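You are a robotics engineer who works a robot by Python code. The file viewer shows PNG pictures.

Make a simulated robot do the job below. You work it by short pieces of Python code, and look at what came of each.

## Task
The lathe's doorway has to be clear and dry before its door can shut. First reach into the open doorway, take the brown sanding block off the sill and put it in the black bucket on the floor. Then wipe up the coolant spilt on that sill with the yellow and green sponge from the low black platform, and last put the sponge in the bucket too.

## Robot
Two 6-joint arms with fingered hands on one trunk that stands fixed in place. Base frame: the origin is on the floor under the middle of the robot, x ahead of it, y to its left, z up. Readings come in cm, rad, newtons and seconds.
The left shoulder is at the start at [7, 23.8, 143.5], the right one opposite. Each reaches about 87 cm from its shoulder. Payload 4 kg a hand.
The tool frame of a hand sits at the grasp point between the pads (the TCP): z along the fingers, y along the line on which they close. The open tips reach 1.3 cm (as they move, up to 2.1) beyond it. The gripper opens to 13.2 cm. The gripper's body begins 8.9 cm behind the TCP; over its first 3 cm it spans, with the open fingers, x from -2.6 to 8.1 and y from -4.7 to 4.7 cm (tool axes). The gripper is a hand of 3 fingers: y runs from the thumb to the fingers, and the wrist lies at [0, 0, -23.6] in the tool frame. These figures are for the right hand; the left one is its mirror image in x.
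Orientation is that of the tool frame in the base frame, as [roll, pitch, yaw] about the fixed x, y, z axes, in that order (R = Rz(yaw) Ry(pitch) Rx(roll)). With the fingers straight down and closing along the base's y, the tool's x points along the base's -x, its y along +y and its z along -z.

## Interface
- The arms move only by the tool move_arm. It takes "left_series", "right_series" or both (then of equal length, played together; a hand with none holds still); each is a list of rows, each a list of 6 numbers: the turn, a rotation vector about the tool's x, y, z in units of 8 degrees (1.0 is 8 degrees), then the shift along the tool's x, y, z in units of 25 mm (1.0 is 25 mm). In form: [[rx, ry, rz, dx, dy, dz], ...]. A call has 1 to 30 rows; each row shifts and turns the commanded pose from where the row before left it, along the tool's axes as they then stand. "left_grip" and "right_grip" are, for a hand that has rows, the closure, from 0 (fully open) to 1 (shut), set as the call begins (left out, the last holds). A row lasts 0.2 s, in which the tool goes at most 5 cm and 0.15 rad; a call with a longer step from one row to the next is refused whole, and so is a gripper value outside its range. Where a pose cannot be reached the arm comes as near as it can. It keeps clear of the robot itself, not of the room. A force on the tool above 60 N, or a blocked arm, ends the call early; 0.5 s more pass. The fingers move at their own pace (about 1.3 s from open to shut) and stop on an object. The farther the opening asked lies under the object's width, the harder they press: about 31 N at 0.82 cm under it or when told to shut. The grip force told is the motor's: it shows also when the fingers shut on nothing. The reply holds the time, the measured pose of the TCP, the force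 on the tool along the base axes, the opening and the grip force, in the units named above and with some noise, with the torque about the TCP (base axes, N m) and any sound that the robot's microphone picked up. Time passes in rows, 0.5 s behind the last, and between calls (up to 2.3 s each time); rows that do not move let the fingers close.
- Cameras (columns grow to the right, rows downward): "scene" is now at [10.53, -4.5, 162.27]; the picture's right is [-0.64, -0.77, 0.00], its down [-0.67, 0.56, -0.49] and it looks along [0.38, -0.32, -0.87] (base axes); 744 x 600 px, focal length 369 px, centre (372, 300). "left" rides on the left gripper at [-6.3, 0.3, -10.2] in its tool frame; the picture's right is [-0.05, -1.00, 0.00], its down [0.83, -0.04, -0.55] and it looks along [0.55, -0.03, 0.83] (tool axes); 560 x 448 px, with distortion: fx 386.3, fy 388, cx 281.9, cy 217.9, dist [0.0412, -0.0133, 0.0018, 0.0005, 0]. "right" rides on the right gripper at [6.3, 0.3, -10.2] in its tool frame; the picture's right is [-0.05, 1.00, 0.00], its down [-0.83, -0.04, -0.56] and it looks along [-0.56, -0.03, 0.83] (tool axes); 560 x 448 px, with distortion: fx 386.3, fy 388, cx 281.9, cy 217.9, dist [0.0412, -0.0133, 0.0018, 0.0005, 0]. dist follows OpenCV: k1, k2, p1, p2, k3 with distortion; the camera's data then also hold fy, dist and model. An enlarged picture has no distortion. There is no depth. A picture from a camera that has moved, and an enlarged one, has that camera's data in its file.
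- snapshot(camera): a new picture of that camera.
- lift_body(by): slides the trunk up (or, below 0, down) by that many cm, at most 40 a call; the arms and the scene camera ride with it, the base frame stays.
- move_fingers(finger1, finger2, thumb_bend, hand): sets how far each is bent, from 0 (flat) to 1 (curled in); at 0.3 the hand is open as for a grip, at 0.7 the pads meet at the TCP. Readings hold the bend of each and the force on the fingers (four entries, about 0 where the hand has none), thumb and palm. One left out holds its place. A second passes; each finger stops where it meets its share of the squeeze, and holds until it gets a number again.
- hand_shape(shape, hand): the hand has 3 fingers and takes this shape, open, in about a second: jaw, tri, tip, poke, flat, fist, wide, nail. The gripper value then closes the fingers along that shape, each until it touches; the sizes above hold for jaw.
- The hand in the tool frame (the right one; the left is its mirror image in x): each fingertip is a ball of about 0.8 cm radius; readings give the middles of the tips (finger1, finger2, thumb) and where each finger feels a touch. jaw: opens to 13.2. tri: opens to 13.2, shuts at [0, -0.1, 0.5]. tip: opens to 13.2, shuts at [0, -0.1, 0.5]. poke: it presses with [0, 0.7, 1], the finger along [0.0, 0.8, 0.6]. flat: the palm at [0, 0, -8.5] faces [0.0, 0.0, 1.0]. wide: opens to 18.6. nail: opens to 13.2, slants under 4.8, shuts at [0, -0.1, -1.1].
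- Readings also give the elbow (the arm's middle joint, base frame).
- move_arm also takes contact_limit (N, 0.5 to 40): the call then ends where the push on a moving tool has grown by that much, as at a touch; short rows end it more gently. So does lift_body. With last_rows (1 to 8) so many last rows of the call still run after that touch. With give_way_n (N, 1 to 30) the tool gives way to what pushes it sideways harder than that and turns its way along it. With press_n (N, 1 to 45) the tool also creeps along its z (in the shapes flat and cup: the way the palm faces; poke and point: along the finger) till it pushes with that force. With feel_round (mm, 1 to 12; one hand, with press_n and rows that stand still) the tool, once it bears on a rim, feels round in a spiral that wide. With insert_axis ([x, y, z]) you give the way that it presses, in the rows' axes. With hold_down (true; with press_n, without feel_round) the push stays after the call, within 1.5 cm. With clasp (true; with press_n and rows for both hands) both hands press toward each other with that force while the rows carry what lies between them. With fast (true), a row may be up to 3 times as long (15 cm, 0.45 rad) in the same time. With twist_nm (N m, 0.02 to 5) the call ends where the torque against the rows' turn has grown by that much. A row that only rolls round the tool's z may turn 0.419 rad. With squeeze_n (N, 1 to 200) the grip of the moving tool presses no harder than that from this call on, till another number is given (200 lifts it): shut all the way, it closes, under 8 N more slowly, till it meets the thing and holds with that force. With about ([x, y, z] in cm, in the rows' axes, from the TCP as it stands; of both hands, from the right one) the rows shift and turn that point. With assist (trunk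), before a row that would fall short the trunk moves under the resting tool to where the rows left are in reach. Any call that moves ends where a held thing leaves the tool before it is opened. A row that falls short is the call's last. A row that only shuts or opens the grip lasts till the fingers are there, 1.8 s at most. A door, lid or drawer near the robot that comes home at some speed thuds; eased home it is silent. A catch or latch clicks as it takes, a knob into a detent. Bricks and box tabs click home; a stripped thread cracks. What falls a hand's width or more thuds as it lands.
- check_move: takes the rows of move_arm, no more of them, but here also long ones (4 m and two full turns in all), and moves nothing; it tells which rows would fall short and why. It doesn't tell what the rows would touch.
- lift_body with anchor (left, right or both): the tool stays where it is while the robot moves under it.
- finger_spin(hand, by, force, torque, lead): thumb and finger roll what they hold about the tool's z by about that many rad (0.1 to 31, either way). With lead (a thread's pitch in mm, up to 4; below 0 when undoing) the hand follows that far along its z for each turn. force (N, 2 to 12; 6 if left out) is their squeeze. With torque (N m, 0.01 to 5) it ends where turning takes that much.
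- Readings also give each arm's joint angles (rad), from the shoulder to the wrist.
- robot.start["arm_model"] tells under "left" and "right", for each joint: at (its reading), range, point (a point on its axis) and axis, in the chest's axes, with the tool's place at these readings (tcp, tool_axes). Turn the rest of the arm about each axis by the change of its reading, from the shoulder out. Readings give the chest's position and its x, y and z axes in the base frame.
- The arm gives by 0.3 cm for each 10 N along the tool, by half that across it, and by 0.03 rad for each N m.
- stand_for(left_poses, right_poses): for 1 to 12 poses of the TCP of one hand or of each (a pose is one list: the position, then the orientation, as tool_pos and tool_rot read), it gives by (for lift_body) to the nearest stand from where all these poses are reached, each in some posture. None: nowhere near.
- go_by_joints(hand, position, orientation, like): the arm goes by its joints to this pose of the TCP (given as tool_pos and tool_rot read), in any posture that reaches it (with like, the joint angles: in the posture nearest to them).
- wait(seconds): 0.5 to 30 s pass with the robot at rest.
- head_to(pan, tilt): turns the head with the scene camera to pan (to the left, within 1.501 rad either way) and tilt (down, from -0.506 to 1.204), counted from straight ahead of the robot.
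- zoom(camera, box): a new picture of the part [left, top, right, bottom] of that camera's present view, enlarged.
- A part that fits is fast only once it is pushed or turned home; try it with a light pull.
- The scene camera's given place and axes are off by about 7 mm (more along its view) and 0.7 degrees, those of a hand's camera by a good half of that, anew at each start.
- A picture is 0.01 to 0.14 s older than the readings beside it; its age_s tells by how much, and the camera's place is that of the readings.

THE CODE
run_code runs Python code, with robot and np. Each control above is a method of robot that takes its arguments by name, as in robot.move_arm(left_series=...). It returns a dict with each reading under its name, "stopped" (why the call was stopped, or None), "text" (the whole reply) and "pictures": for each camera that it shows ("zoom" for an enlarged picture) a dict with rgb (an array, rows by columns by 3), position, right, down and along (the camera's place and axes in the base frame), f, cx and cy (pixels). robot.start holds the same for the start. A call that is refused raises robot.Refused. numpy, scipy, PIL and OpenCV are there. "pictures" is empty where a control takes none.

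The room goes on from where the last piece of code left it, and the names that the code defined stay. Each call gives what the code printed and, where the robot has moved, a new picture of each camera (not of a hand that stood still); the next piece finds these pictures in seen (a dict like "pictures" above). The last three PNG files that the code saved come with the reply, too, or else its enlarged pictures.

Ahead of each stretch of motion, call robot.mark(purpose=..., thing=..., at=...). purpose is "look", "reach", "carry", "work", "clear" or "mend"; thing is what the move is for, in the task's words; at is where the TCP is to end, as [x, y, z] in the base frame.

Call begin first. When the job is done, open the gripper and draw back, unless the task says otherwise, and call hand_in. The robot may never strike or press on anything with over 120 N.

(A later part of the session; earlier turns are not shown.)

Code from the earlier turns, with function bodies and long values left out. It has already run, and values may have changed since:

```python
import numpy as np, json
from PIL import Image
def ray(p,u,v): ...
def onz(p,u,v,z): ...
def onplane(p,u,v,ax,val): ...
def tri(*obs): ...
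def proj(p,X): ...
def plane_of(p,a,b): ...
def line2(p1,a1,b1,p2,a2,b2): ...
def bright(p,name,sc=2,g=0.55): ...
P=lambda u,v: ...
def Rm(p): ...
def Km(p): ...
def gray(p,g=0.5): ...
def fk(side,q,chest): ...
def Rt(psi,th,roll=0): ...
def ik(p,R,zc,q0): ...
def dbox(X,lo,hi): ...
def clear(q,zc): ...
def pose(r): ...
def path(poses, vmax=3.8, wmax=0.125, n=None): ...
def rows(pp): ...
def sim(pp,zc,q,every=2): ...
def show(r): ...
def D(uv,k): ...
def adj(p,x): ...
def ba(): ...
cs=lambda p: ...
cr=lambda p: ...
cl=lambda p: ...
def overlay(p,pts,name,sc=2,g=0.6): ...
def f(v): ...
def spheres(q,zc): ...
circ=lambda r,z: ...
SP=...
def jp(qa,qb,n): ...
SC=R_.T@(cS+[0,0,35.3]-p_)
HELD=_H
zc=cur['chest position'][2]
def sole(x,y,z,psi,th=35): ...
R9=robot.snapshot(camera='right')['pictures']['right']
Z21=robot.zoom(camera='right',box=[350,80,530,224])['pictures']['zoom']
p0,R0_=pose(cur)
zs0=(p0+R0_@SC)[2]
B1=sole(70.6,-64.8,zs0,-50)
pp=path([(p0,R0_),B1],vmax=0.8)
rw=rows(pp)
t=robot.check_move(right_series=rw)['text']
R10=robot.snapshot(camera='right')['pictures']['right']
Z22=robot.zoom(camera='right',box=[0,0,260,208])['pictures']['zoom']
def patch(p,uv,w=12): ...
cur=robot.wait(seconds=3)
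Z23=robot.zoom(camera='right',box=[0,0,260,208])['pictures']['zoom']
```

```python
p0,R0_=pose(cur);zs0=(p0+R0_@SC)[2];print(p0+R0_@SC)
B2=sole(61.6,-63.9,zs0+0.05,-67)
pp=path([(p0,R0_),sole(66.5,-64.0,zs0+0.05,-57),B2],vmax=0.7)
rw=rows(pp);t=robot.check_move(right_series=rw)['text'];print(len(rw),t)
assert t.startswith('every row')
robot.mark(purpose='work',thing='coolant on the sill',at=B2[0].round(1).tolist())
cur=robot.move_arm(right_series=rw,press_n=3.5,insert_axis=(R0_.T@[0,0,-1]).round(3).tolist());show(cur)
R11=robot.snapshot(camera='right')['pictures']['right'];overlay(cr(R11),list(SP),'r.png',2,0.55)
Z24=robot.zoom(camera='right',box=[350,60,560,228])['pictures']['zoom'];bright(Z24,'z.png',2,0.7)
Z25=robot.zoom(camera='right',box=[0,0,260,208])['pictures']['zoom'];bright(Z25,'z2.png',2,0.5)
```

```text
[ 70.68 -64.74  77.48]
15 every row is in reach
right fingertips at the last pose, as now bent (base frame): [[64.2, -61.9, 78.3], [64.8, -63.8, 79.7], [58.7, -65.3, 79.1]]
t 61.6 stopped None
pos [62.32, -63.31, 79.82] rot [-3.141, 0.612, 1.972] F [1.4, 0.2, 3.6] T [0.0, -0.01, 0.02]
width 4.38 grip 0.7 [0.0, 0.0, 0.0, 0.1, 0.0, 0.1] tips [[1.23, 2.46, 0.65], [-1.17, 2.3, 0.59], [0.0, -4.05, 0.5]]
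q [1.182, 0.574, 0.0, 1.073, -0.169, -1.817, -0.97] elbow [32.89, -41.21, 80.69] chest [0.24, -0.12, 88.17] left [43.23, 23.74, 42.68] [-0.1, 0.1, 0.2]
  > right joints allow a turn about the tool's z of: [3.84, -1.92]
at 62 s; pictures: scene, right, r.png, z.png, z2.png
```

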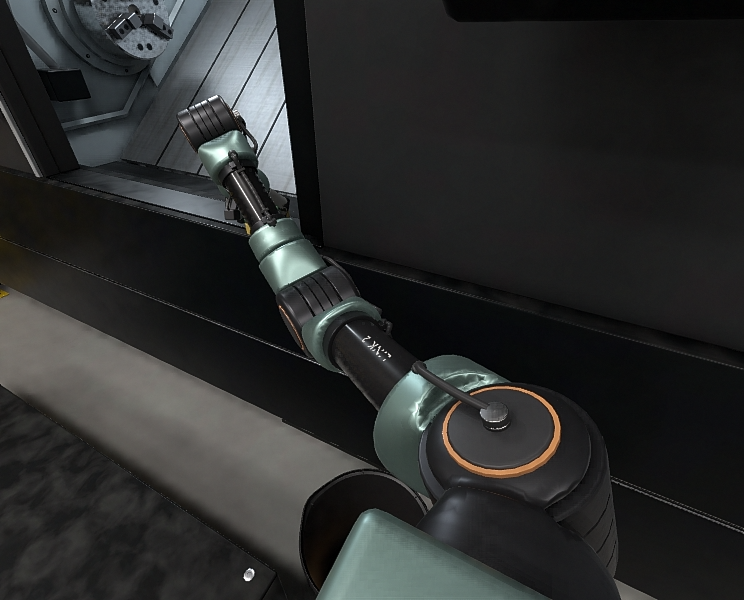

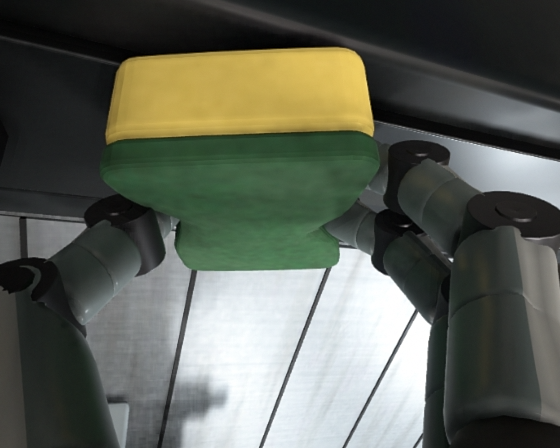

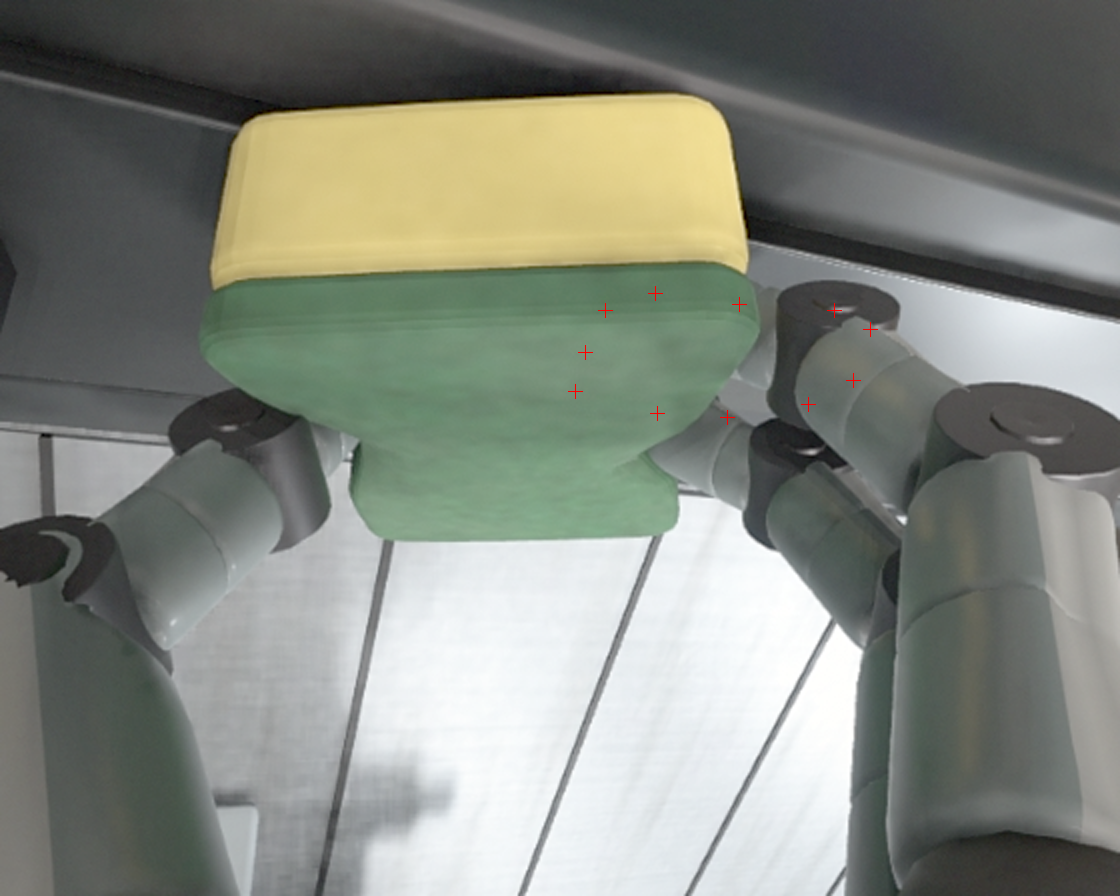

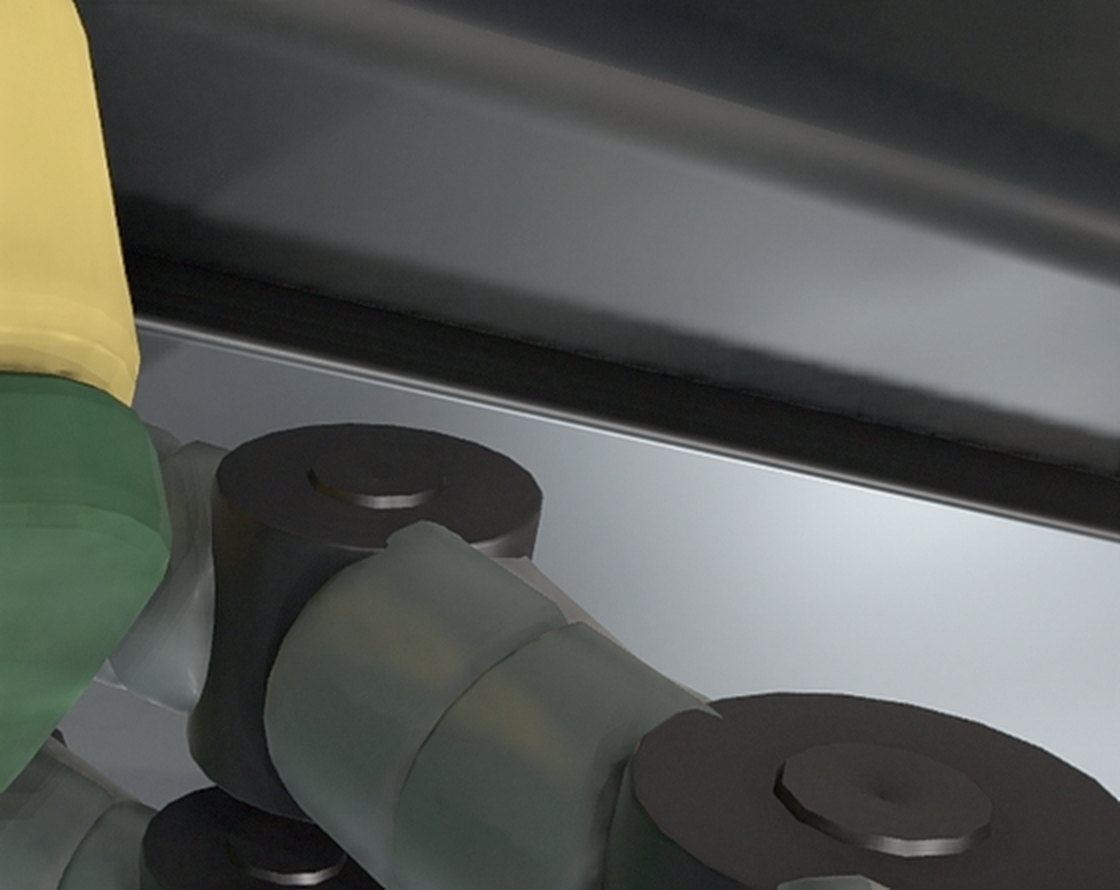

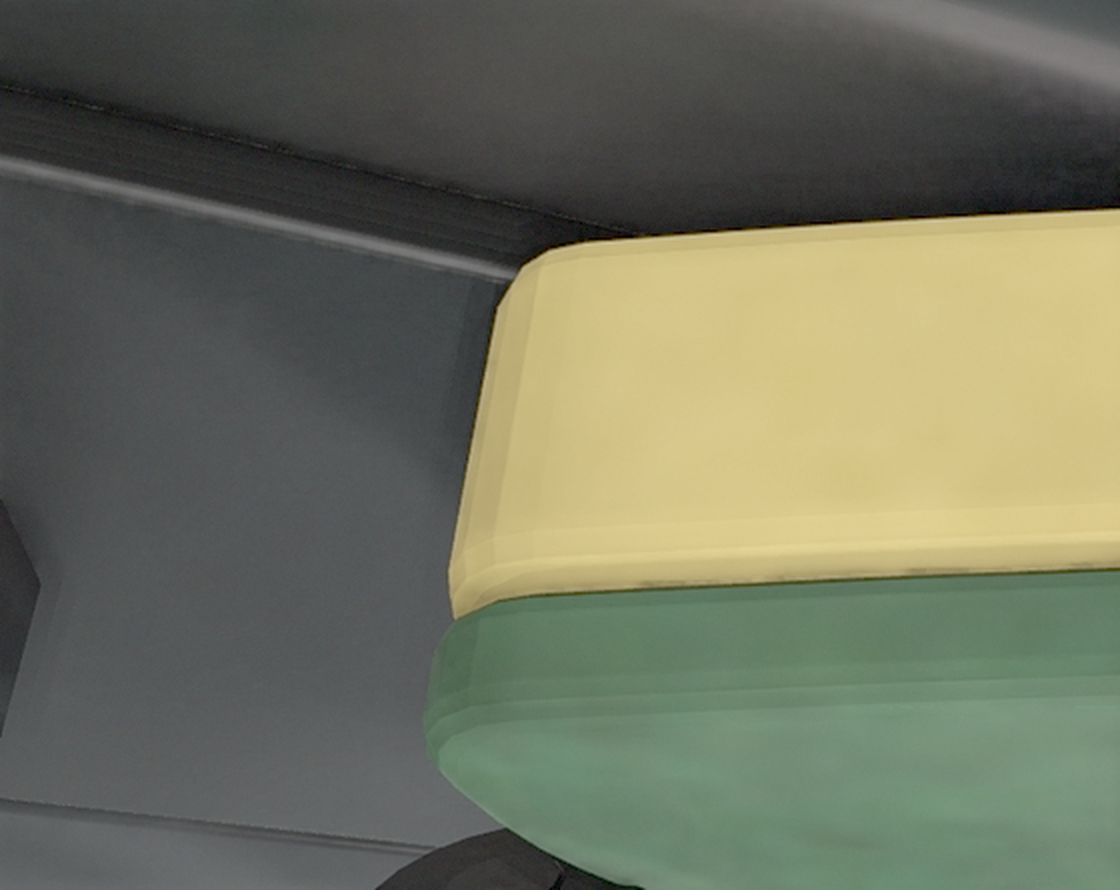

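```python
p0,R0_=pose(cur);q=np.array(cur['right_joint angles'])
M1=(np.array([46,-41,58.]),Rt(-48,29))
pp=path([(p0,R0_),(np.array([62.6,-62.3,82.6]),Rt(-66,37)),(np.array([62,-52.5,82.3]),Rt(-62,44)),(np.array([56,-44.5,73.]),Rt(-56,40)),M1])
q1=sim(pp,zc,q,1);rw=rows(pp);t=robot.check_move(right_series=rw)['text'];print(len(rw),t)
assert t.startswith('every row')
robot.mark(purpose='carry',thing='yellow and green sponge',at=M1[0].tolist())
cur=robot.move_arm(right_series=rw);show(cur)
Z26=robot.zoom(camera='scene',box=[205,175,329,275])['pictures']['zoom'];bright(Z26,'z.png',1.5,0.7);overlay(cs(Z26),list(SP),'z2.png',1.5,0.7)
```

```text
0 [ 62.3 -63.3  79.8] 88 [ 1.18  0.57  1.06 -0.17 -1.81 -0.97] err 0.0 [(-0.0, 'front', 'held'), (4.1, 'post', 'hand')]
1 [ 62.5 -63.1  81.1] 88 [ 1.21  0.56  1.06 -0.19 -1.82 -0.99] err 0.0 [(1.2, 'front', 'held'), (4.3, 'post', 'hand')]
2 [ 62.6 -61.3  82.6] 88 [ 1.19  0.53  1.15 -0.22 -1.85 -1.  ] err 0.0 [(2.5, 'front', 'held'), (5.9, 'post', 'held')]
3 [ 62.4 -57.5  82.5] 88 [ 1.1   0.48  1.33 -0.27 -1.9  -0.99] err 0.0 [(3.3, 'front', 'held'), (6.8, 'post', 'held')]
4 [ 62.1 -53.8  82.4] 88 [ 1.04  0.42  1.46 -0.33 -1.95 -1.  ] err 0.0 [(3.3, 'front', 'held'), (7.8, 'post', 'held')]
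5 [ 61.4 -50.4  81.5] 88 [ 0.98  0.36  1.58 -0.36 -2.   -1.01] err 0.0 [(3.2, 'front', 'held'), (9.5, 'post', 'held')]
6 [ 59.8 -48.   79.1] 88 [ 0.87  0.33  1.7  -0.37 -2.01 -1.  ] err 0.8 [(4.3, 'front', 'held'), (10.9, 'post', 'held')]
7 [ 58.1 -46.1  76.4] 88 [ 0.75  0.32  1.82 -0.35 -2.01 -0.97] err 1.5 [(6.1, 'front', 'held'), (12.2, 'post', 'held')]
8 [ 56.3 -44.7  73.4] 88 [ 0.63  0.32  1.93 -0.32 -2.01 -0.94] err 1.8 [(7.6, 'front', 'held'), (13.5, 'post', 'held')]
9 [ 54.3 -43.5  70.5] 88 [ 0.51  0.35  2.02 -0.24 -2.01 -0.88] err 1.9 [(8.7, 'front', 'held'), (15.3, 'cover', 'held')]
10 [ 52.4 -42.5  67.5] 88 [ 0.4   0.42  2.1  -0.1  -2.01 -0.8 ] err 1.8 [(9.7, 'front', 'held'), (16.7, 'cover', 'held')]
11 [ 50.3 -41.7  64.5] 88 [ 0.3   0.5   2.16  0.05 -2.01 -0.7 ] err 1.4 [(10.5, 'front', 'held'), (18.7, 'cover', 'held')]
12 [ 48.3 -41.2  61.4] 88 [ 0.21  0.54  2.19  0.14 -2.01 -0.64] err 0.6 [(11.2, 'front', 'held'), (21.0, 'cover', 'upper')]
13 [ 46.7 -41.   59.1] 88 [ 0.15  0.56  2.2   0.18 -2.   -0.61] err 0.0 [(11.6, 'front', 'held'), (20.6, 'cover', 'upper')]
14 [ 46. -41.  58.] 88 [ 0.11  0.59  2.21  0.23 -1.97 -0.57] err 0.0 [(11.6, 'front', 'held'), (19.7, 'cover', 'upper')]
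14 right hand would fall short: row 6, 7, 8, 9, 10, 11, 12 (row 6: joint 5 at its end (1 is at the shoulder); short by 2.2 cm and 0.017 rad; another posture of the arm reaches the last pose; with assist the robot looks for a place from which the rows are in reach)
right fingertips at the last pose, as now bent (base frame): [[47.3, -39.0, 56.7], [48.6, -40.7, 57.8], [43.2, -44.1, 57.3]]
Traceback (most recent call last):
  File "code46", line 6, in <module>
    assert t.startswith('every row')
           ~~~~~~~~~~~~^^^^^^^^^^^^^
AssertionError
at 62 s; pictures: scene
```

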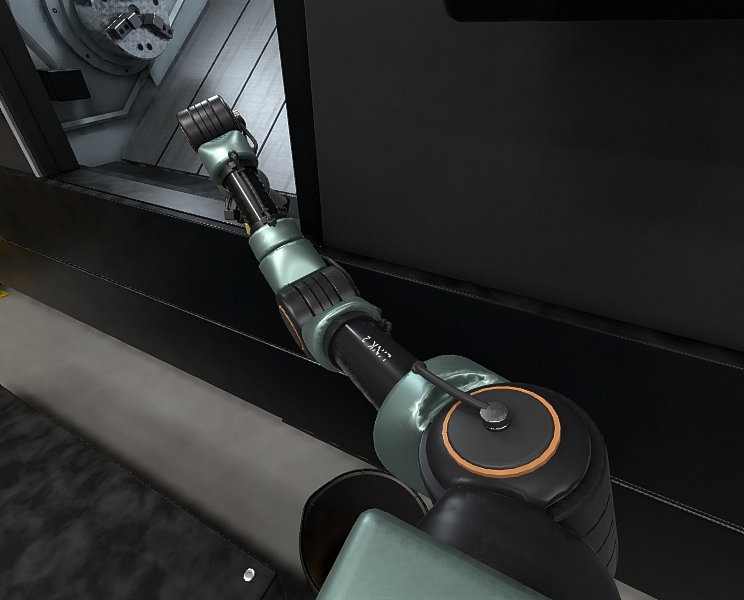

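```python
M1=(np.array([51,-41.5,56.]),Rt(-48,36))
pp=path([(p0,R0_),(np.array([62.6,-62.3,82.6]),Rt(-66,37)),(np.array([62.5,-52.5,82.0]),Rt(-61,46)),(np.array([59.5,-45,71.5]),Rt(-54,46)),M1])
q1=sim(pp,zc,q,1);rw=rows(pp);t=robot.check_move(right_series=rw)['text'];print(len(rw),t)
assert t.startswith('every row')
robot.mark(purpose='carry',thing='yellow and green sponge',at=M1[0].tolist())
cur=robot.move_arm(right_series=rw);show(cur)
Z26=robot.zoom(camera='scene',box=[205,175,329,275])['pictures']['zoom'];bright(Z26,'z.png',1.5,0.7);overlay(cs(Z26),list(SP),'z2.png',1.5,0.7)
```

```text
0 [ 62.3 -63.3  79.8] 88 [ 1.18  0.57  1.06 -0.17 -1.81 -0.97] err 0.0 [(-0.0, 'front', 'held'), (4.1, 'post', 'hand')]
1 [ 62.4 -63.1  81.1] 88 [ 1.21  0.56  1.06 -0.19 -1.82 -0.98] err 0.0 [(1.2, 'front', 'held'), (4.3, 'post', 'hand')]
2 [ 62.6 -61.3  82.6] 88 [ 1.18  0.53  1.15 -0.22 -1.85 -1.  ] err 0.0 [(2.5, 'front', 'held'), (5.8, 'post', 'held')]
3 [ 62.6 -57.7  82.4] 88 [ 1.08  0.48  1.34 -0.27 -1.89 -0.99] err 0.0 [(3.3, 'front', 'held'), (6.9, 'post', 'held')]
4 [ 62.5 -54.   82.2] 88 [ 1.01  0.42  1.48 -0.34 -1.91 -1.  ] err 0.0 [(3.3, 'front', 'held'), (8.1, 'post', 'held')]
5 [ 62.3 -50.6  81.1] 88 [ 0.95  0.36  1.58 -0.37 -1.94 -1.01] err 0.0 [(2.9, 'front', 'held'), (10.1, 'post', 'held')]
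6 [ 61.6 -48.3  78.3] 88 [ 0.86  0.33  1.68 -0.37 -1.95 -1.  ] err 0.0 [(4.1, 'front', 'held'), (11.5, 'post', 'held')]
7 [ 60.7 -46.6  75.2] 88 [ 0.75  0.31  1.76 -0.36 -1.93 -0.98] err 0.0 [(5.8, 'front', 'held'), (12.8, 'post', 'held')]
8 [ 59.7 -45.2  72. ] 88 [ 0.65  0.29  1.84 -0.35 -1.91 -0.96] err 0.0 [(7.2, 'front', 'held'), (14.1, 'post', 'held')]
9 [ 58.4 -44.   68.8] 88 [ 0.54  0.28  1.9  -0.34 -1.88 -0.93] err 0.0 [(8.3, 'front', 'held'), (15.9, 'post', 'held')]
10 [ 56.9 -43.   65.6] 88 [ 0.44  0.28  1.96 -0.31 -1.86 -0.9 ] err 0.0 [(9.4, 'front', 'held'), (18.0, 'post', 'held')]
11 [ 55.1 -42.2  62.5] 88 [ 0.35  0.3   2.   -0.25 -1.84 -0.86] err 0.0 [(10.2, 'front', 'held'), (20.4, 'cover', 'held')]
12 [ 53.2 -41.7  59.4] 88 [ 0.26  0.33  2.04 -0.18 -1.83 -0.81] err 0.0 [(10.8, 'front', 'held'), (22.5, 'cover', 'held')]
13 [ 51.7 -41.5  57.1] 88 [ 0.19  0.37  2.06 -0.12 -1.81 -0.77] err 0.0 [(11.1, 'front', 'held'), (23.1, 'cover', 'hand')]
14 [ 51.  -41.5  56. ] 88 [ 0.16  0.38  2.06 -0.08 -1.8  -0.75] err 0.0 [(11.1, 'front', 'held'), (22.4, 'platform', 'held')]
14 every row is in reach
right fingertips at the last pose, as now bent (base frame): [[52.4, -39.6, 54.6], [53.6, -41.2, 56.0], [48.2, -44.6, 55.4]]
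t 65.3 stopped None
pos [51.14, -41.64, 55.54] rot [-3.134, 0.629, 2.312] F [0.1, 0.2, 0.0] T [0.02, 0.0, 0.0]
width 4.37 grip 0.7 [0.1, 0.0, 0.0, 0.0, 0.1, 0.1] tips [[1.23, 2.46, 0.65], [-1.2, 2.18, 0.56], [0.0, -4.05, 0.5]]
q [0.154, 0.382, 0.0, 2.059, -0.091, -1.789, -0.754] elbow [14.61, -35.55, 59.11] chest [0.2, -0.13, 88.17] left [43.23, 23.73, 42.68] [0.1, 0.1, -0.4]
  > right joints allow a turn about the tool's z of: [3.665, -2.269]
at 65 s; pictures: scene, right, z.png, z2.png
```

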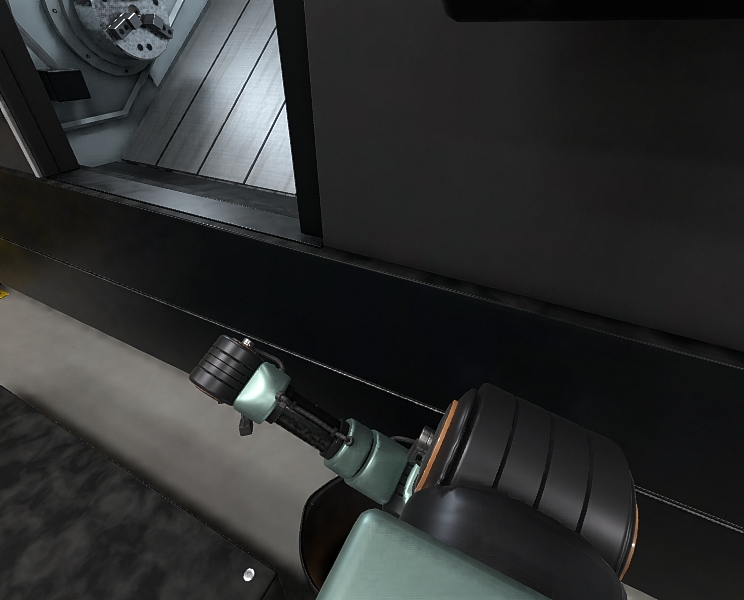

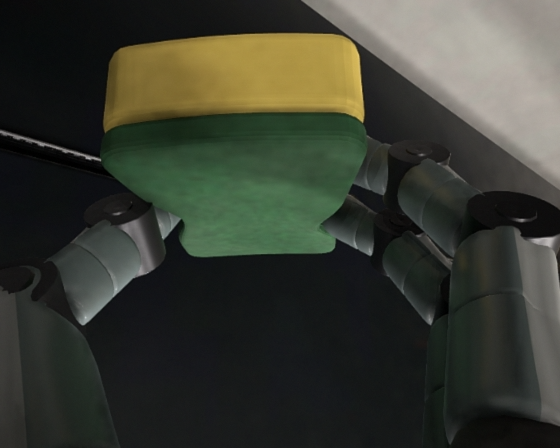

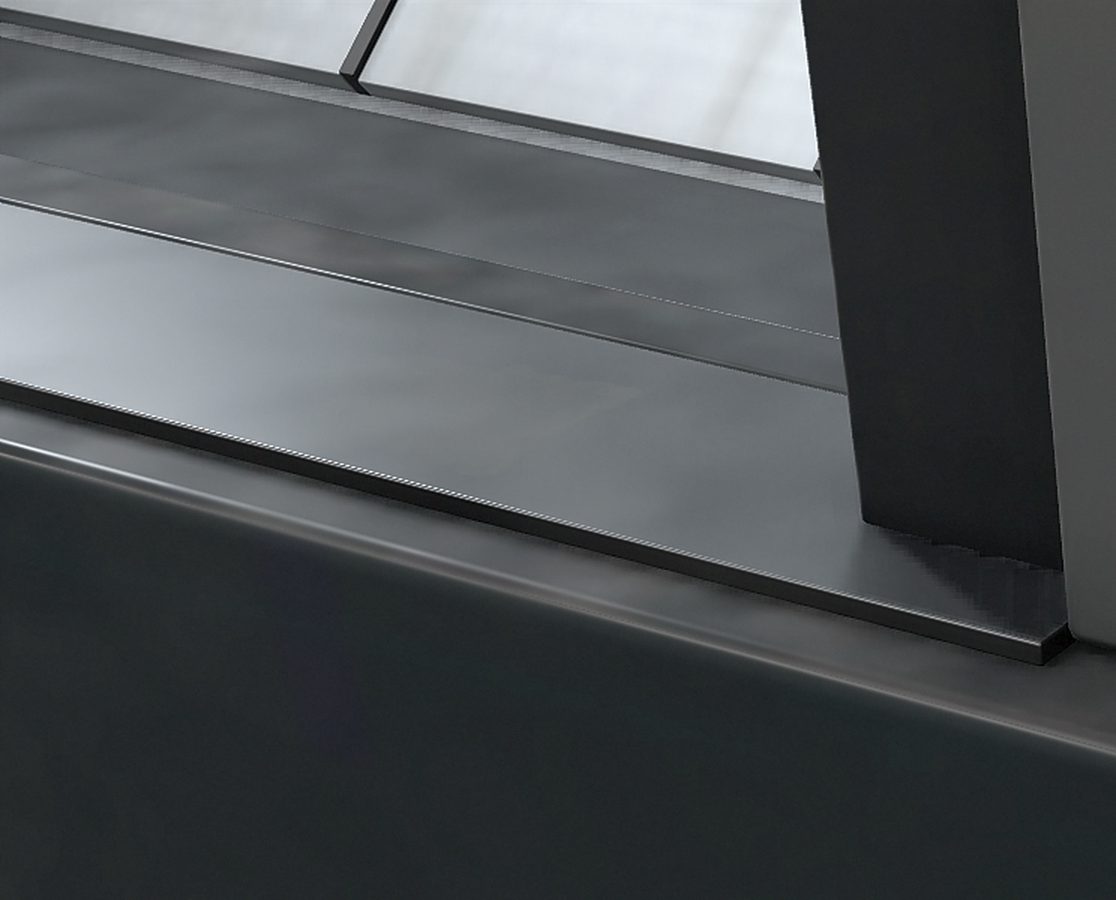

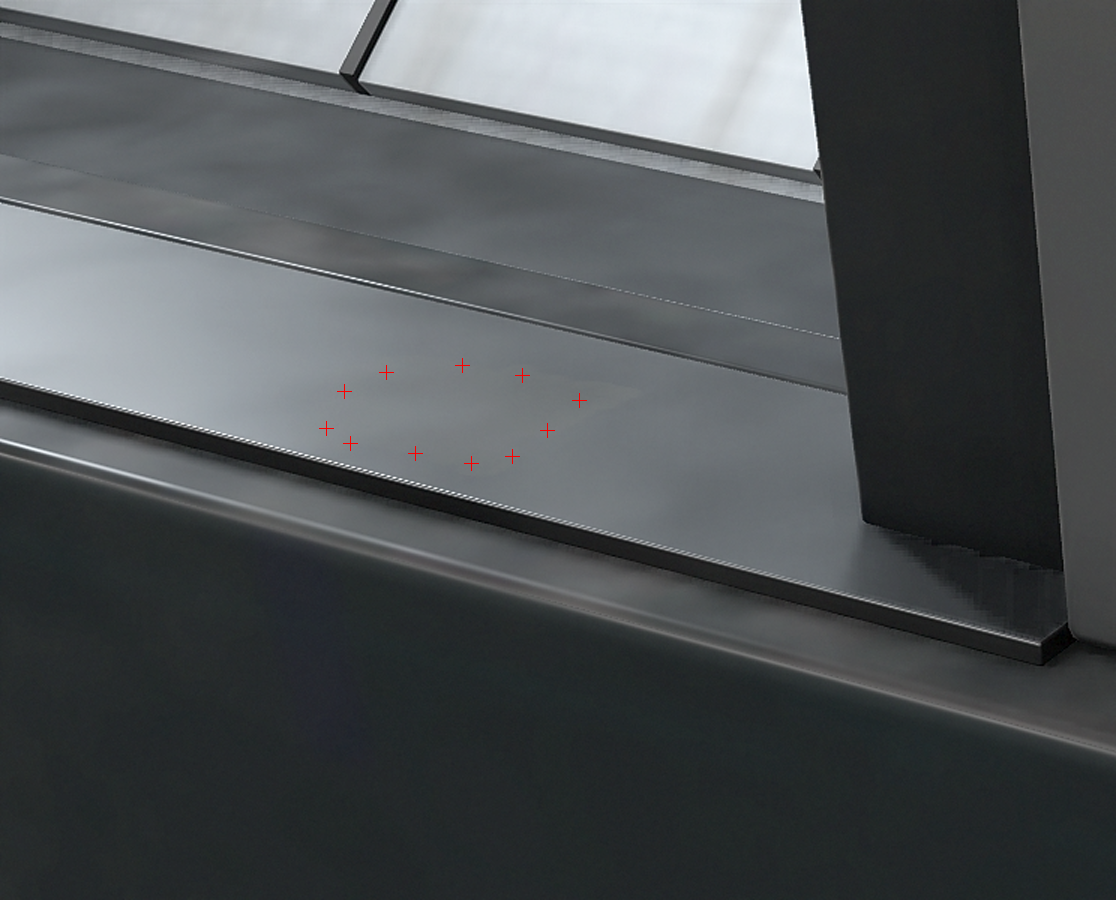

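```python
Z27=robot.zoom(camera='scene',box=[30,110,230,271])['pictures']['zoom'];bright(Z27,'z.png',1.5,0.7)
# block's place in the bucket from the picture taken after its release
p0,R0_=pose(cur);q=np.array(cur['right_joint angles'])
Rk=Rt(-38,15);K=np.array([27.9,-39.9,8.6]);print('sole',K+Rk@SC,np.array([K+Rk@h for h in HELD]))
pp=path([(p0,R0_),(np.array([39,-40.3,44.]),Rt(-42,24)),(np.array([29.8,-39.9,32.]),Rt(-38,16)),(np.array([28,-39.9,20.]),Rk),(K,Rk)],vmax=3.4)
q1=sim(pp,zc,q,1);rw=rows(pp);t=robot.check_move(right_series=rw)['text'];print(len(rw),t)
```

```text
sole [ 26.91 -40.2    6.36] [[ 21.57 -39.92   7.94]
 [ 22.39 -40.57  10.83]
 [ 25.59 -34.81   7.95]
 [ 26.41 -35.46  10.84]
 [ 28.45 -45.32   4.76]
 [ 29.27 -45.97   7.64]
 [ 32.46 -40.2    4.77]
 [ 33.28 -40.86   7.66]]
0 [ 51.1 -41.6  55.5] 88 [ 0.15  0.38  2.05 -0.09 -1.78 -0.75] err 0.0 [(11.0, 'front', 'held'), (22.1, 'platform', 'held')]
1 [ 50.3 -41.5  54.8] 88 [ 0.12  0.4   2.07 -0.06 -1.78 -0.74] err 0.0 [(11.1, 'front', 'held'), (21.5, 'platform', 'held')]
2 [ 48.4 -41.3  53.3] 88 [ 0.05  0.45  2.1   0.01 -1.77 -0.69] err 0.0 [(11.4, 'front', 'held'), (20.2, 'platform', 'held')]
3 [ 46.  -41.   51.1] 88 [-0.04  0.51  2.14  0.09 -1.73 -0.63] err 0.0 [(11.7, 'front', 'held'), (18.5, 'platform', 'held')]
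4 [ 43.7 -40.7  48.9] 88 [-0.14  0.56  2.16  0.16 -1.68 -0.58] err 0.0 [(12.0, 'front', 'held'), (16.8, 'platform', 'held')]
5 [ 41.4 -40.5  46.6] 88 [-0.23  0.61  2.17  0.21 -1.61 -0.54] err 0.0 [(11.2, 'front', 'upper'), (15.3, 'platform', 'held')]
6 [ 39.2 -40.3  44.2] 88 [-0.32  0.64  2.17  0.25 -1.54 -0.51] err 0.0 [(10.4, 'front', 'upper'), (13.8, 'platform', 'held')]
7 [ 37.  -40.2  41.9] 88 [-0.4   0.67  2.16  0.27 -1.46 -0.5 ] err 0.0 [(9.8, 'front', 'upper'), (12.3, 'bucket', 'held')]
8 [ 34.8 -40.1  39.6] 88 [-0.48  0.68  2.14  0.29 -1.39 -0.49] err 0.0 [(9.4, 'front', 'upper'), (9.9, 'bucket', 'held')]
9 [ 32.6 -40.   37.1] 88 [-0.54  0.67  2.11  0.29 -1.31 -0.51] err 0.0 [(7.6, 'bucket', 'held'), (9.6, 'front', 'upper')]
10 [ 30.8 -39.9  34.4] 88 [-0.57  0.64  2.05  0.28 -1.24 -0.56] err 0.0 [(6.0, 'bucket', 'held'), (10.5, 'front', 'upper')]
11 [ 29.7 -39.9  31.4] 88 [-0.58  0.57  1.97  0.25 -1.17 -0.62] err 0.0 [(5.4, 'bucket', 'held'), (12.3, 'front', 'upper')]
12 [ 28.9 -39.9  28.3] 88 [-0.56  0.5   1.87  0.22 -1.1  -0.68] err 0.0 [(5.1, 'bucket', 'held'), (12.4, 'base', 'cam')]
13 [ 28.4 -39.9  25.1] 88 [-0.53  0.44  1.76  0.19 -1.03 -0.73] err 0.0 [(5.2, 'bucket', 'held'), (11.8, 'base', 'cam')]
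14 [ 28.1 -39.9  21.9] 88 [-0.49  0.38  1.63  0.17 -0.94 -0.78] err 0.0 [(5.0, 'bucket', 'held'), (11.8, 'base', 'cam')]
15 [ 28.  -39.9  18.6] 88 [-0.43  0.33  1.49  0.14 -0.86 -0.82] err 0.0 [(3.5, 'bucket', 'cam'), (11.5, 'base', 'wristm')]
16 [ 27.9 -39.9  15.4] 88 [-0.37  0.29  1.32  0.13 -0.76 -0.86] err 0.0 [(3.1, 'bucket', 'cam'), (10.2, 'base', 'wristm')]
17 [ 27.9 -39.9  12.2] 88 [-0.29  0.26  1.13  0.12 -0.65 -0.89] err 0.0 [(2.6, 'bucket', 'cam'), (9.5, 'base', 'wristm')]
18 [ 27.9 -39.9   9.7] 88 [-0.21  0.24  0.96  0.11 -0.56 -0.92] err 0.0 [(2.4, 'bucket', 'cam'), (9.4, 'base', 'wristm')]
19 [ 27.9 -39.9   8.6] 88 [-0.17  0.23  0.87  0.11 -0.5  -0.94] err 0.0 [(2.2, 'bucket', 'cam'), (9.4, 'base', 'wristm')]
19 every row is in reach
right fingertips at the last pose, as now bent (base frame): [[28.7, -37.3, 7.8], [30.3, -38.9, 8.5], [25.5, -43.1, 8.2]]
at 65 s; pictures: scene, z.png
```

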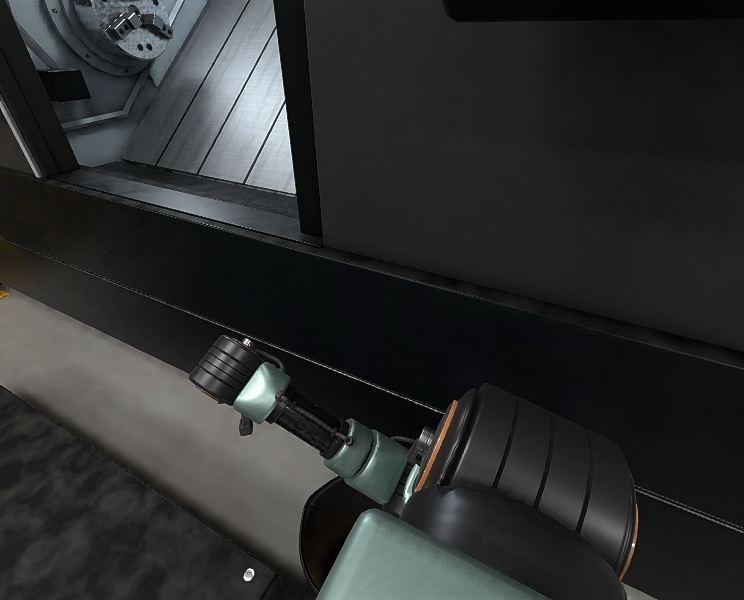

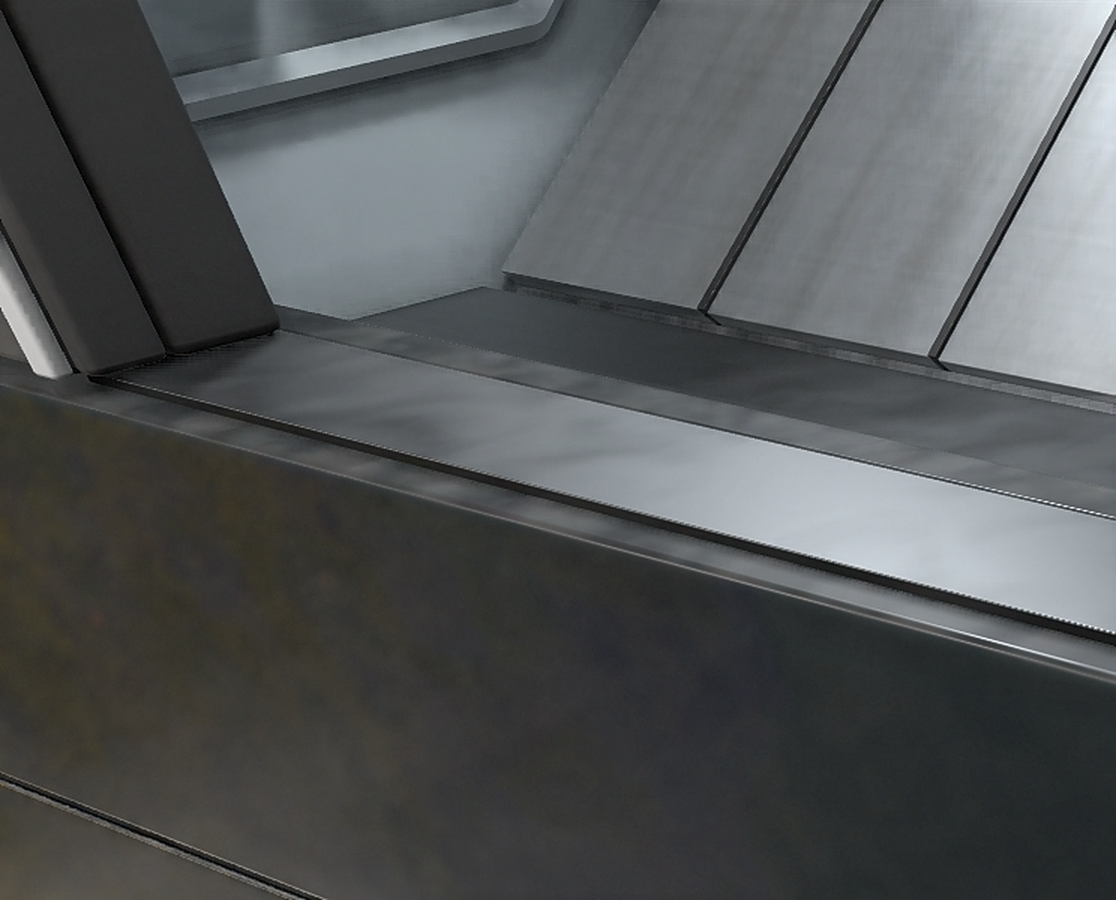

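```python
K=np.array([27.9,-39.8,8.8])
pp=path([(p0,R0_),(np.array([39,-40.3,44.]),Rt(-42,24)),(np.array([29.8,-39.9,32.]),Rt(-38,16)),(np.array([28,-39.8,20.]),Rk),(K,Rk)],vmax=3.4)
robot.mark(purpose='carry',thing='yellow and green sponge',at=K.tolist())
cur=robot.move_arm(right_series=rows(pp));show(cur)
Z28=robot.zoom(camera='scene',box=[205,175,329,275])['pictures']['zoom']
a=Z28['rgb'].astype(float);a=np.clip((a-45)*2.6,0,255).astype('uint8');Image.fromarray(a).resize((1116,900)).save('z.png')
```

```text
t 70.0 stopped None
pos [27.93, -39.63, 9.1] rot [3.137, 0.261, 2.472] F [0.0, 0.0, -0.6] T [0.03, -0.03, 0.0]
width 4.37 grip 0.7 [0.0, 0.0, 0.0, 0.0, 0.1, 0.0] tips [[1.23, 2.46, 0.65], [-1.2, 2.18, 0.56], [0.0, -4.05, 0.5]]
q [-0.182, 0.23, 0.0, 0.906, 0.115, -0.522, -0.932] elbow [4.35, -31.1, 56.78] chest [0.05, -0.0, 88.06] left [43.22, 23.74, 42.67] [0.7, 0.1, 0.1]
  > right joints allow a turn about the tool's z of: [3.84, -2.094]
at 70 s; pictures: scene, right, z.png
```

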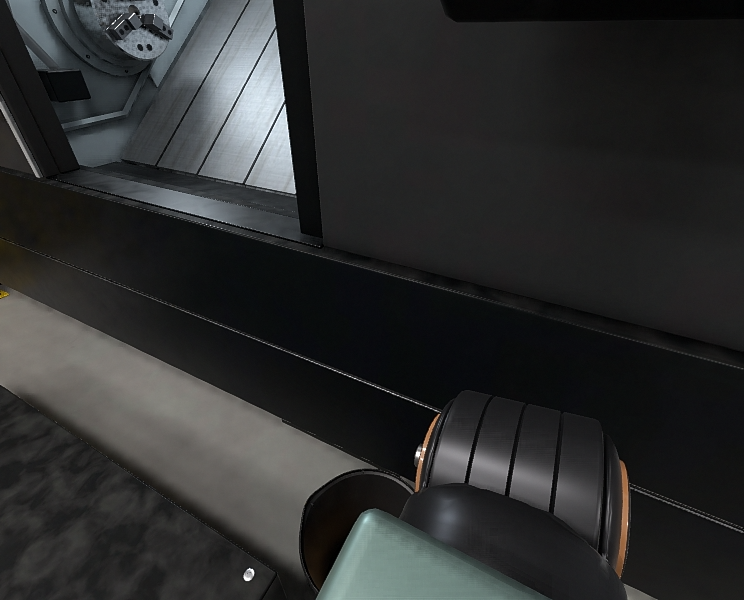

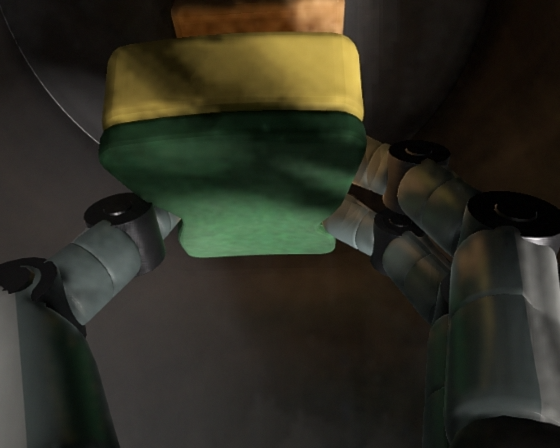

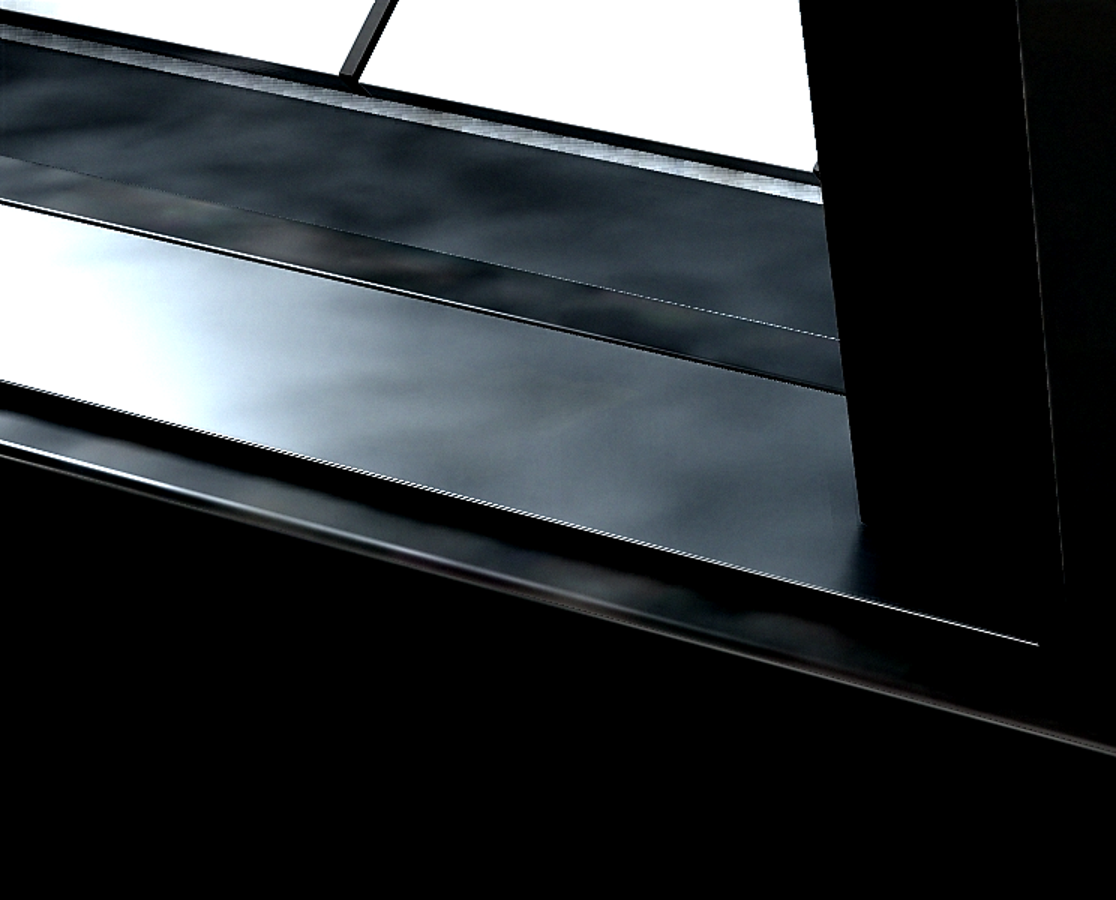

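```python
robot.mark(purpose='clear',thing='yellow and green sponge',at=cur['right_tool_pos'])
cur=robot.move_arm(right_series=[[0]*6],right_grip=0.2);show(cur)
p0,R0_=pose(cur);q=np.array(cur['right_joint angles'])
End=(np.array([28,-38.5,42.]),Rt(-38,2))
pp=path([(p0,R0_),(np.array([27.8,-39.5,24.]),Rt(-38,11)),End],vmax=3.6)
q1=sim(pp,zc,q,2);rw=rows(pp);print(robot.check_move(right_series=rw)['text'])
```

```text
t 71.4 stopped None
pos [27.92, -39.84, 8.91] rot [3.137, 0.261, 2.472] F [-0.1, -0.9, -0.3] T [0.01, 0.0, 0.01]
width 10.17 grip 0.0 [0.0, 0.0, 0.0, 0.1, 0.1, 0.0] tips [[1.21, 6.1, 0.57], [-1.17, 5.98, 0.49], [-0.04, -6.16, 0.37]]
q [-0.182, 0.232, 0.0, 0.901, 0.117, -0.518, -0.934] elbow [4.35, -31.1, 56.78] chest [0.05, -0.0, 88.06] left [43.23, 23.74, 42.68] [-0.5, -0.1, 0.2]
  > right joints allow a turn about the tool's z of: [3.84, -2.094]
0 [ 27.9 -39.8   8.9] 88 [-0.18  0.23  0.9   0.12 -0.52 -0.93] err 0.0 [(2.2, 'bucket', 'cam'), (9.4, 'base', 'wristm')]
2 [ 27.9 -39.8  12.5] 88 [-0.29  0.27  1.16  0.13 -0.67 -0.9 ] err 0.0 [(2.7, 'bucket', 'cam'), (9.6, 'base', 'wristm')]
4 [ 27.8 -39.7  19. ] 88 [-0.43  0.35  1.5   0.2  -0.91 -0.84] err 0.0 [(3.8, 'bucket', 'cam'), (11.8, 'base', 'cam')]
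6 [ 27.8 -39.5  25.5] 88 [-0.52  0.47  1.77  0.29 -1.1  -0.76] err 0.0 [(5.9, 'bucket', 'held'), (12.0, 'base', 'cam')]
8 [ 27.8 -39.2  32. ] 88 [-0.57  0.65  1.98  0.44 -1.26 -0.63] err 0.0 [(7.6, 'bucket', 'held'), (10.2, 'front', 'upper')]
10 [ 27.9 -38.8  38.4] 88 [-0.61  0.94  2.15  0.68 -1.32 -0.42] err 0.0 [(3.7, 'front', 'upper'), (8.2, 'cover', 'upper')]
12 [ 28.  -38.5  42. ] 88 [-0.66  1.21  2.23  0.86 -1.24 -0.25] err 0.0 [(-0.4, 'front', 'upper'), (2.7, 'cover', 'upper')]
every row is in reach
right fingertips at the last pose, as now bent (base frame): [[30.7, -32.8, 41.4], [32.6, -34.4, 41.5], [24.1, -43.3, 41.6]]
at 71 s; pictures: scene, right
```

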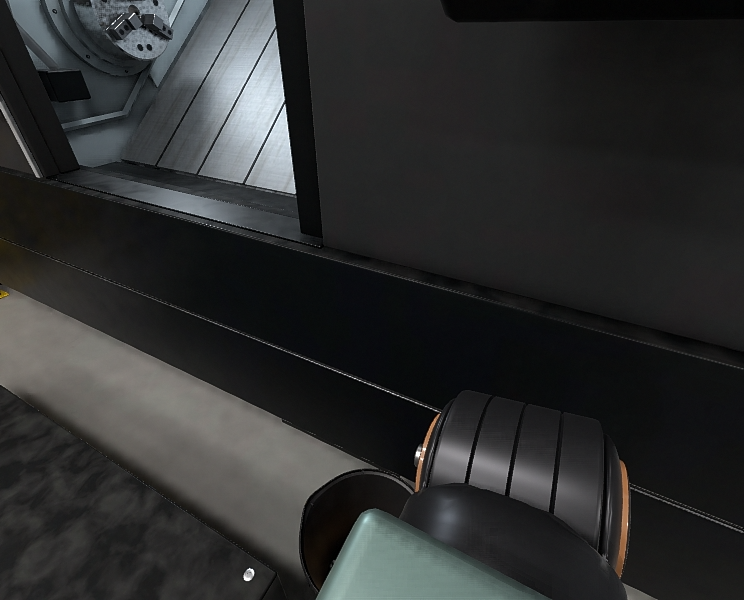

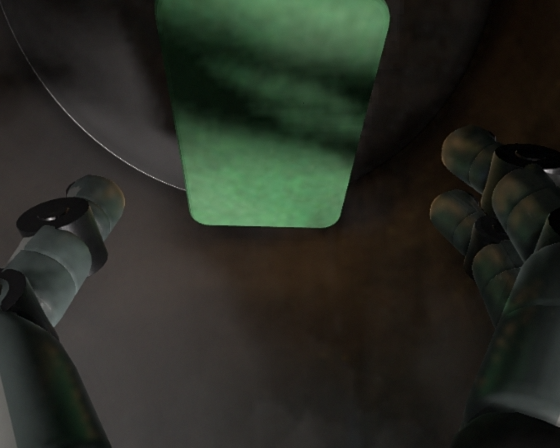

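```python
HELD=[]
End=(np.array([29,-32,44.]),Rt(-38,10))
pp=path([(p0,R0_),(np.array([27.7,-39.4,22.]),Rt(-38,14)),(np.array([27.9,-37.5,32.]),Rt(-38,13)),End],vmax=3.6)
q1=sim(pp,zc,q,1);rw=rows(pp);t=robot.check_move(right_series=rw)['text'];print(t)
qq=q;mins=[]
for p,R in pp:
    qq,e=ik(p,R,zc,qq);mins.append(clear(qq,zc)[0][0])
assert t.startswith('every row') and min(mins)>2 and mins[-1]>8
robot.mark(purpose='clear',thing='black bucket',at=End[0].tolist())
cur=robot.move_arm(right_series=rw,right_grip=0.0);show(cur)
R12=robot.snapshot(camera='right')['pictures']['right']
c_=[x for x in circ(13.9,26.1)+circ(10,1) if (np.array(x)-R12['position'])@R12['along']>8]
overlay(cr(R12),c_,'r.png',2,0.45)
Z29=robot.zoom(camera='scene',box=[205,175,329,275])['pictures']['zoom'];bright(Z29,'z.png',1.5,0.7)
Z30=robot.zoom(camera='scene',box=[120,360,418,600])['pictures']['zoom'];bright(Z30,'z2.png',1.5,0.6)
```

```text
0 [ 27.9 -39.8   8.9] 88 [-0.18  0.23  0.9   0.12 -0.52 -0.93] err 0.0 [(2.2, 'bucket', 'cam'), (9.4, 'base', 'wristm')]
1 [ 27.9 -39.8  10.1] 88 [-0.22  0.24  0.99  0.12 -0.57 -0.92] err 0.0 [(2.4, 'bucket', 'cam'), (9.4, 'base', 'wristm')]
2 [ 27.8 -39.8  12.5] 88 [-0.3   0.26  1.16  0.12 -0.67 -0.89] err 0.0 [(2.6, 'bucket', 'cam'), (9.5, 'base', 'wristm')]
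3 [ 27.7 -39.7  15.8] 88 [-0.38  0.3   1.35  0.14 -0.78 -0.86] err 0.0 [(2.9, 'bucket', 'cam'), (10.3, 'base', 'wristm')]
4 [ 27.7 -39.6  19. ] 88 [-0.44  0.34  1.51  0.16 -0.88 -0.82] err 0.0 [(3.3, 'bucket', 'cam'), (11.5, 'base', 'cam')]
5 [ 27.7 -39.4  22.3] 88 [-0.5   0.38  1.66  0.18 -0.97 -0.78] err 0.0 [(5.0, 'bucket', 'cam'), (11.4, 'base', 'cam')]
6 [ 27.7 -39.   25.5] 88 [-0.54  0.43  1.79  0.2  -1.06 -0.73] err 0.0 [(7.4, 'bucket', 'cam'), (11.1, 'base', 'cam')]
7 [ 27.8 -38.3  28.7] 88 [-0.58  0.48  1.92  0.23 -1.15 -0.68] err 0.0 [(10.2, 'bucket', 'cam'), (11.3, 'base', 'cam')]
8 [ 27.9 -37.5  31.9] 88 [-0.61  0.53  2.03  0.25 -1.24 -0.63] err 0.0 [(12.1, 'base', 'cam'), (12.7, 'platform', 'hand')]
9 [ 28.1 -36.5  35. ] 88 [-0.62  0.58  2.14  0.28 -1.33 -0.57] err 0.0 [(12.1, 'front', 'upper'), (13.4, 'base', 'cam')]
10 [ 28.3 -35.3  38. ] 88 [-0.61  0.61  2.24  0.31 -1.43 -0.53] err 0.0 [(11.3, 'front', 'upper'), (14.7, 'platform', 'hand')]
11 [ 28.6 -33.8  40.9] 88 [-0.57  0.61  2.32  0.33 -1.55 -0.51] err 0.0 [(11.3, 'front', 'upper'), (16.1, 'platform', 'hand')]
12 [ 28.9 -32.6  43. ] 88 [-0.53  0.58  2.38  0.34 -1.66 -0.52] err 0.0 [(12.1, 'front', 'upper'), (17.3, 'platform', 'hand')]
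13 [ 29. -32.  44.] 88 [-0.51  0.56  2.4   0.34 -1.71 -0.52] err 0.0 [(12.7, 'front', 'upper'), (17.9, 'platform', 'hand')]
every row is in reach
right fingertips at the last pose, as now bent (base frame): [[31.8, -26.4, 43.3], [33.6, -27.9, 43.7], [25.1, -36.8, 43.6]]
t 75.2 stopped None
pos [28.91, -31.74, 43.76] rot [-3.138, 0.179, 2.484] F [-0.4, -0.8, -0.7] T [0.0, 0.04, 0.0]
width 13.09 grip 0.0 [0.0, 0.0, 0.1, 0.0, 0.0, 0.1] tips [[1.25, 7.29, 0.46], [-1.2, 7.4, 0.46], [0.06, -7.55, 0.43]]
q [-0.508, 0.515, 0.0, 2.407, 0.298, -1.721, -0.559] elbow [-3.76, -39.61, 62.51] chest [0.04, -0.0, 88.06] left [43.22, 23.74, 42.67] [0.4, 0.5, 0.3]
  > right joints allow a turn about the tool's z of: [3.491, -2.443]
at 75 s; pictures: scene, right, r.png, z.png, z2.png
```

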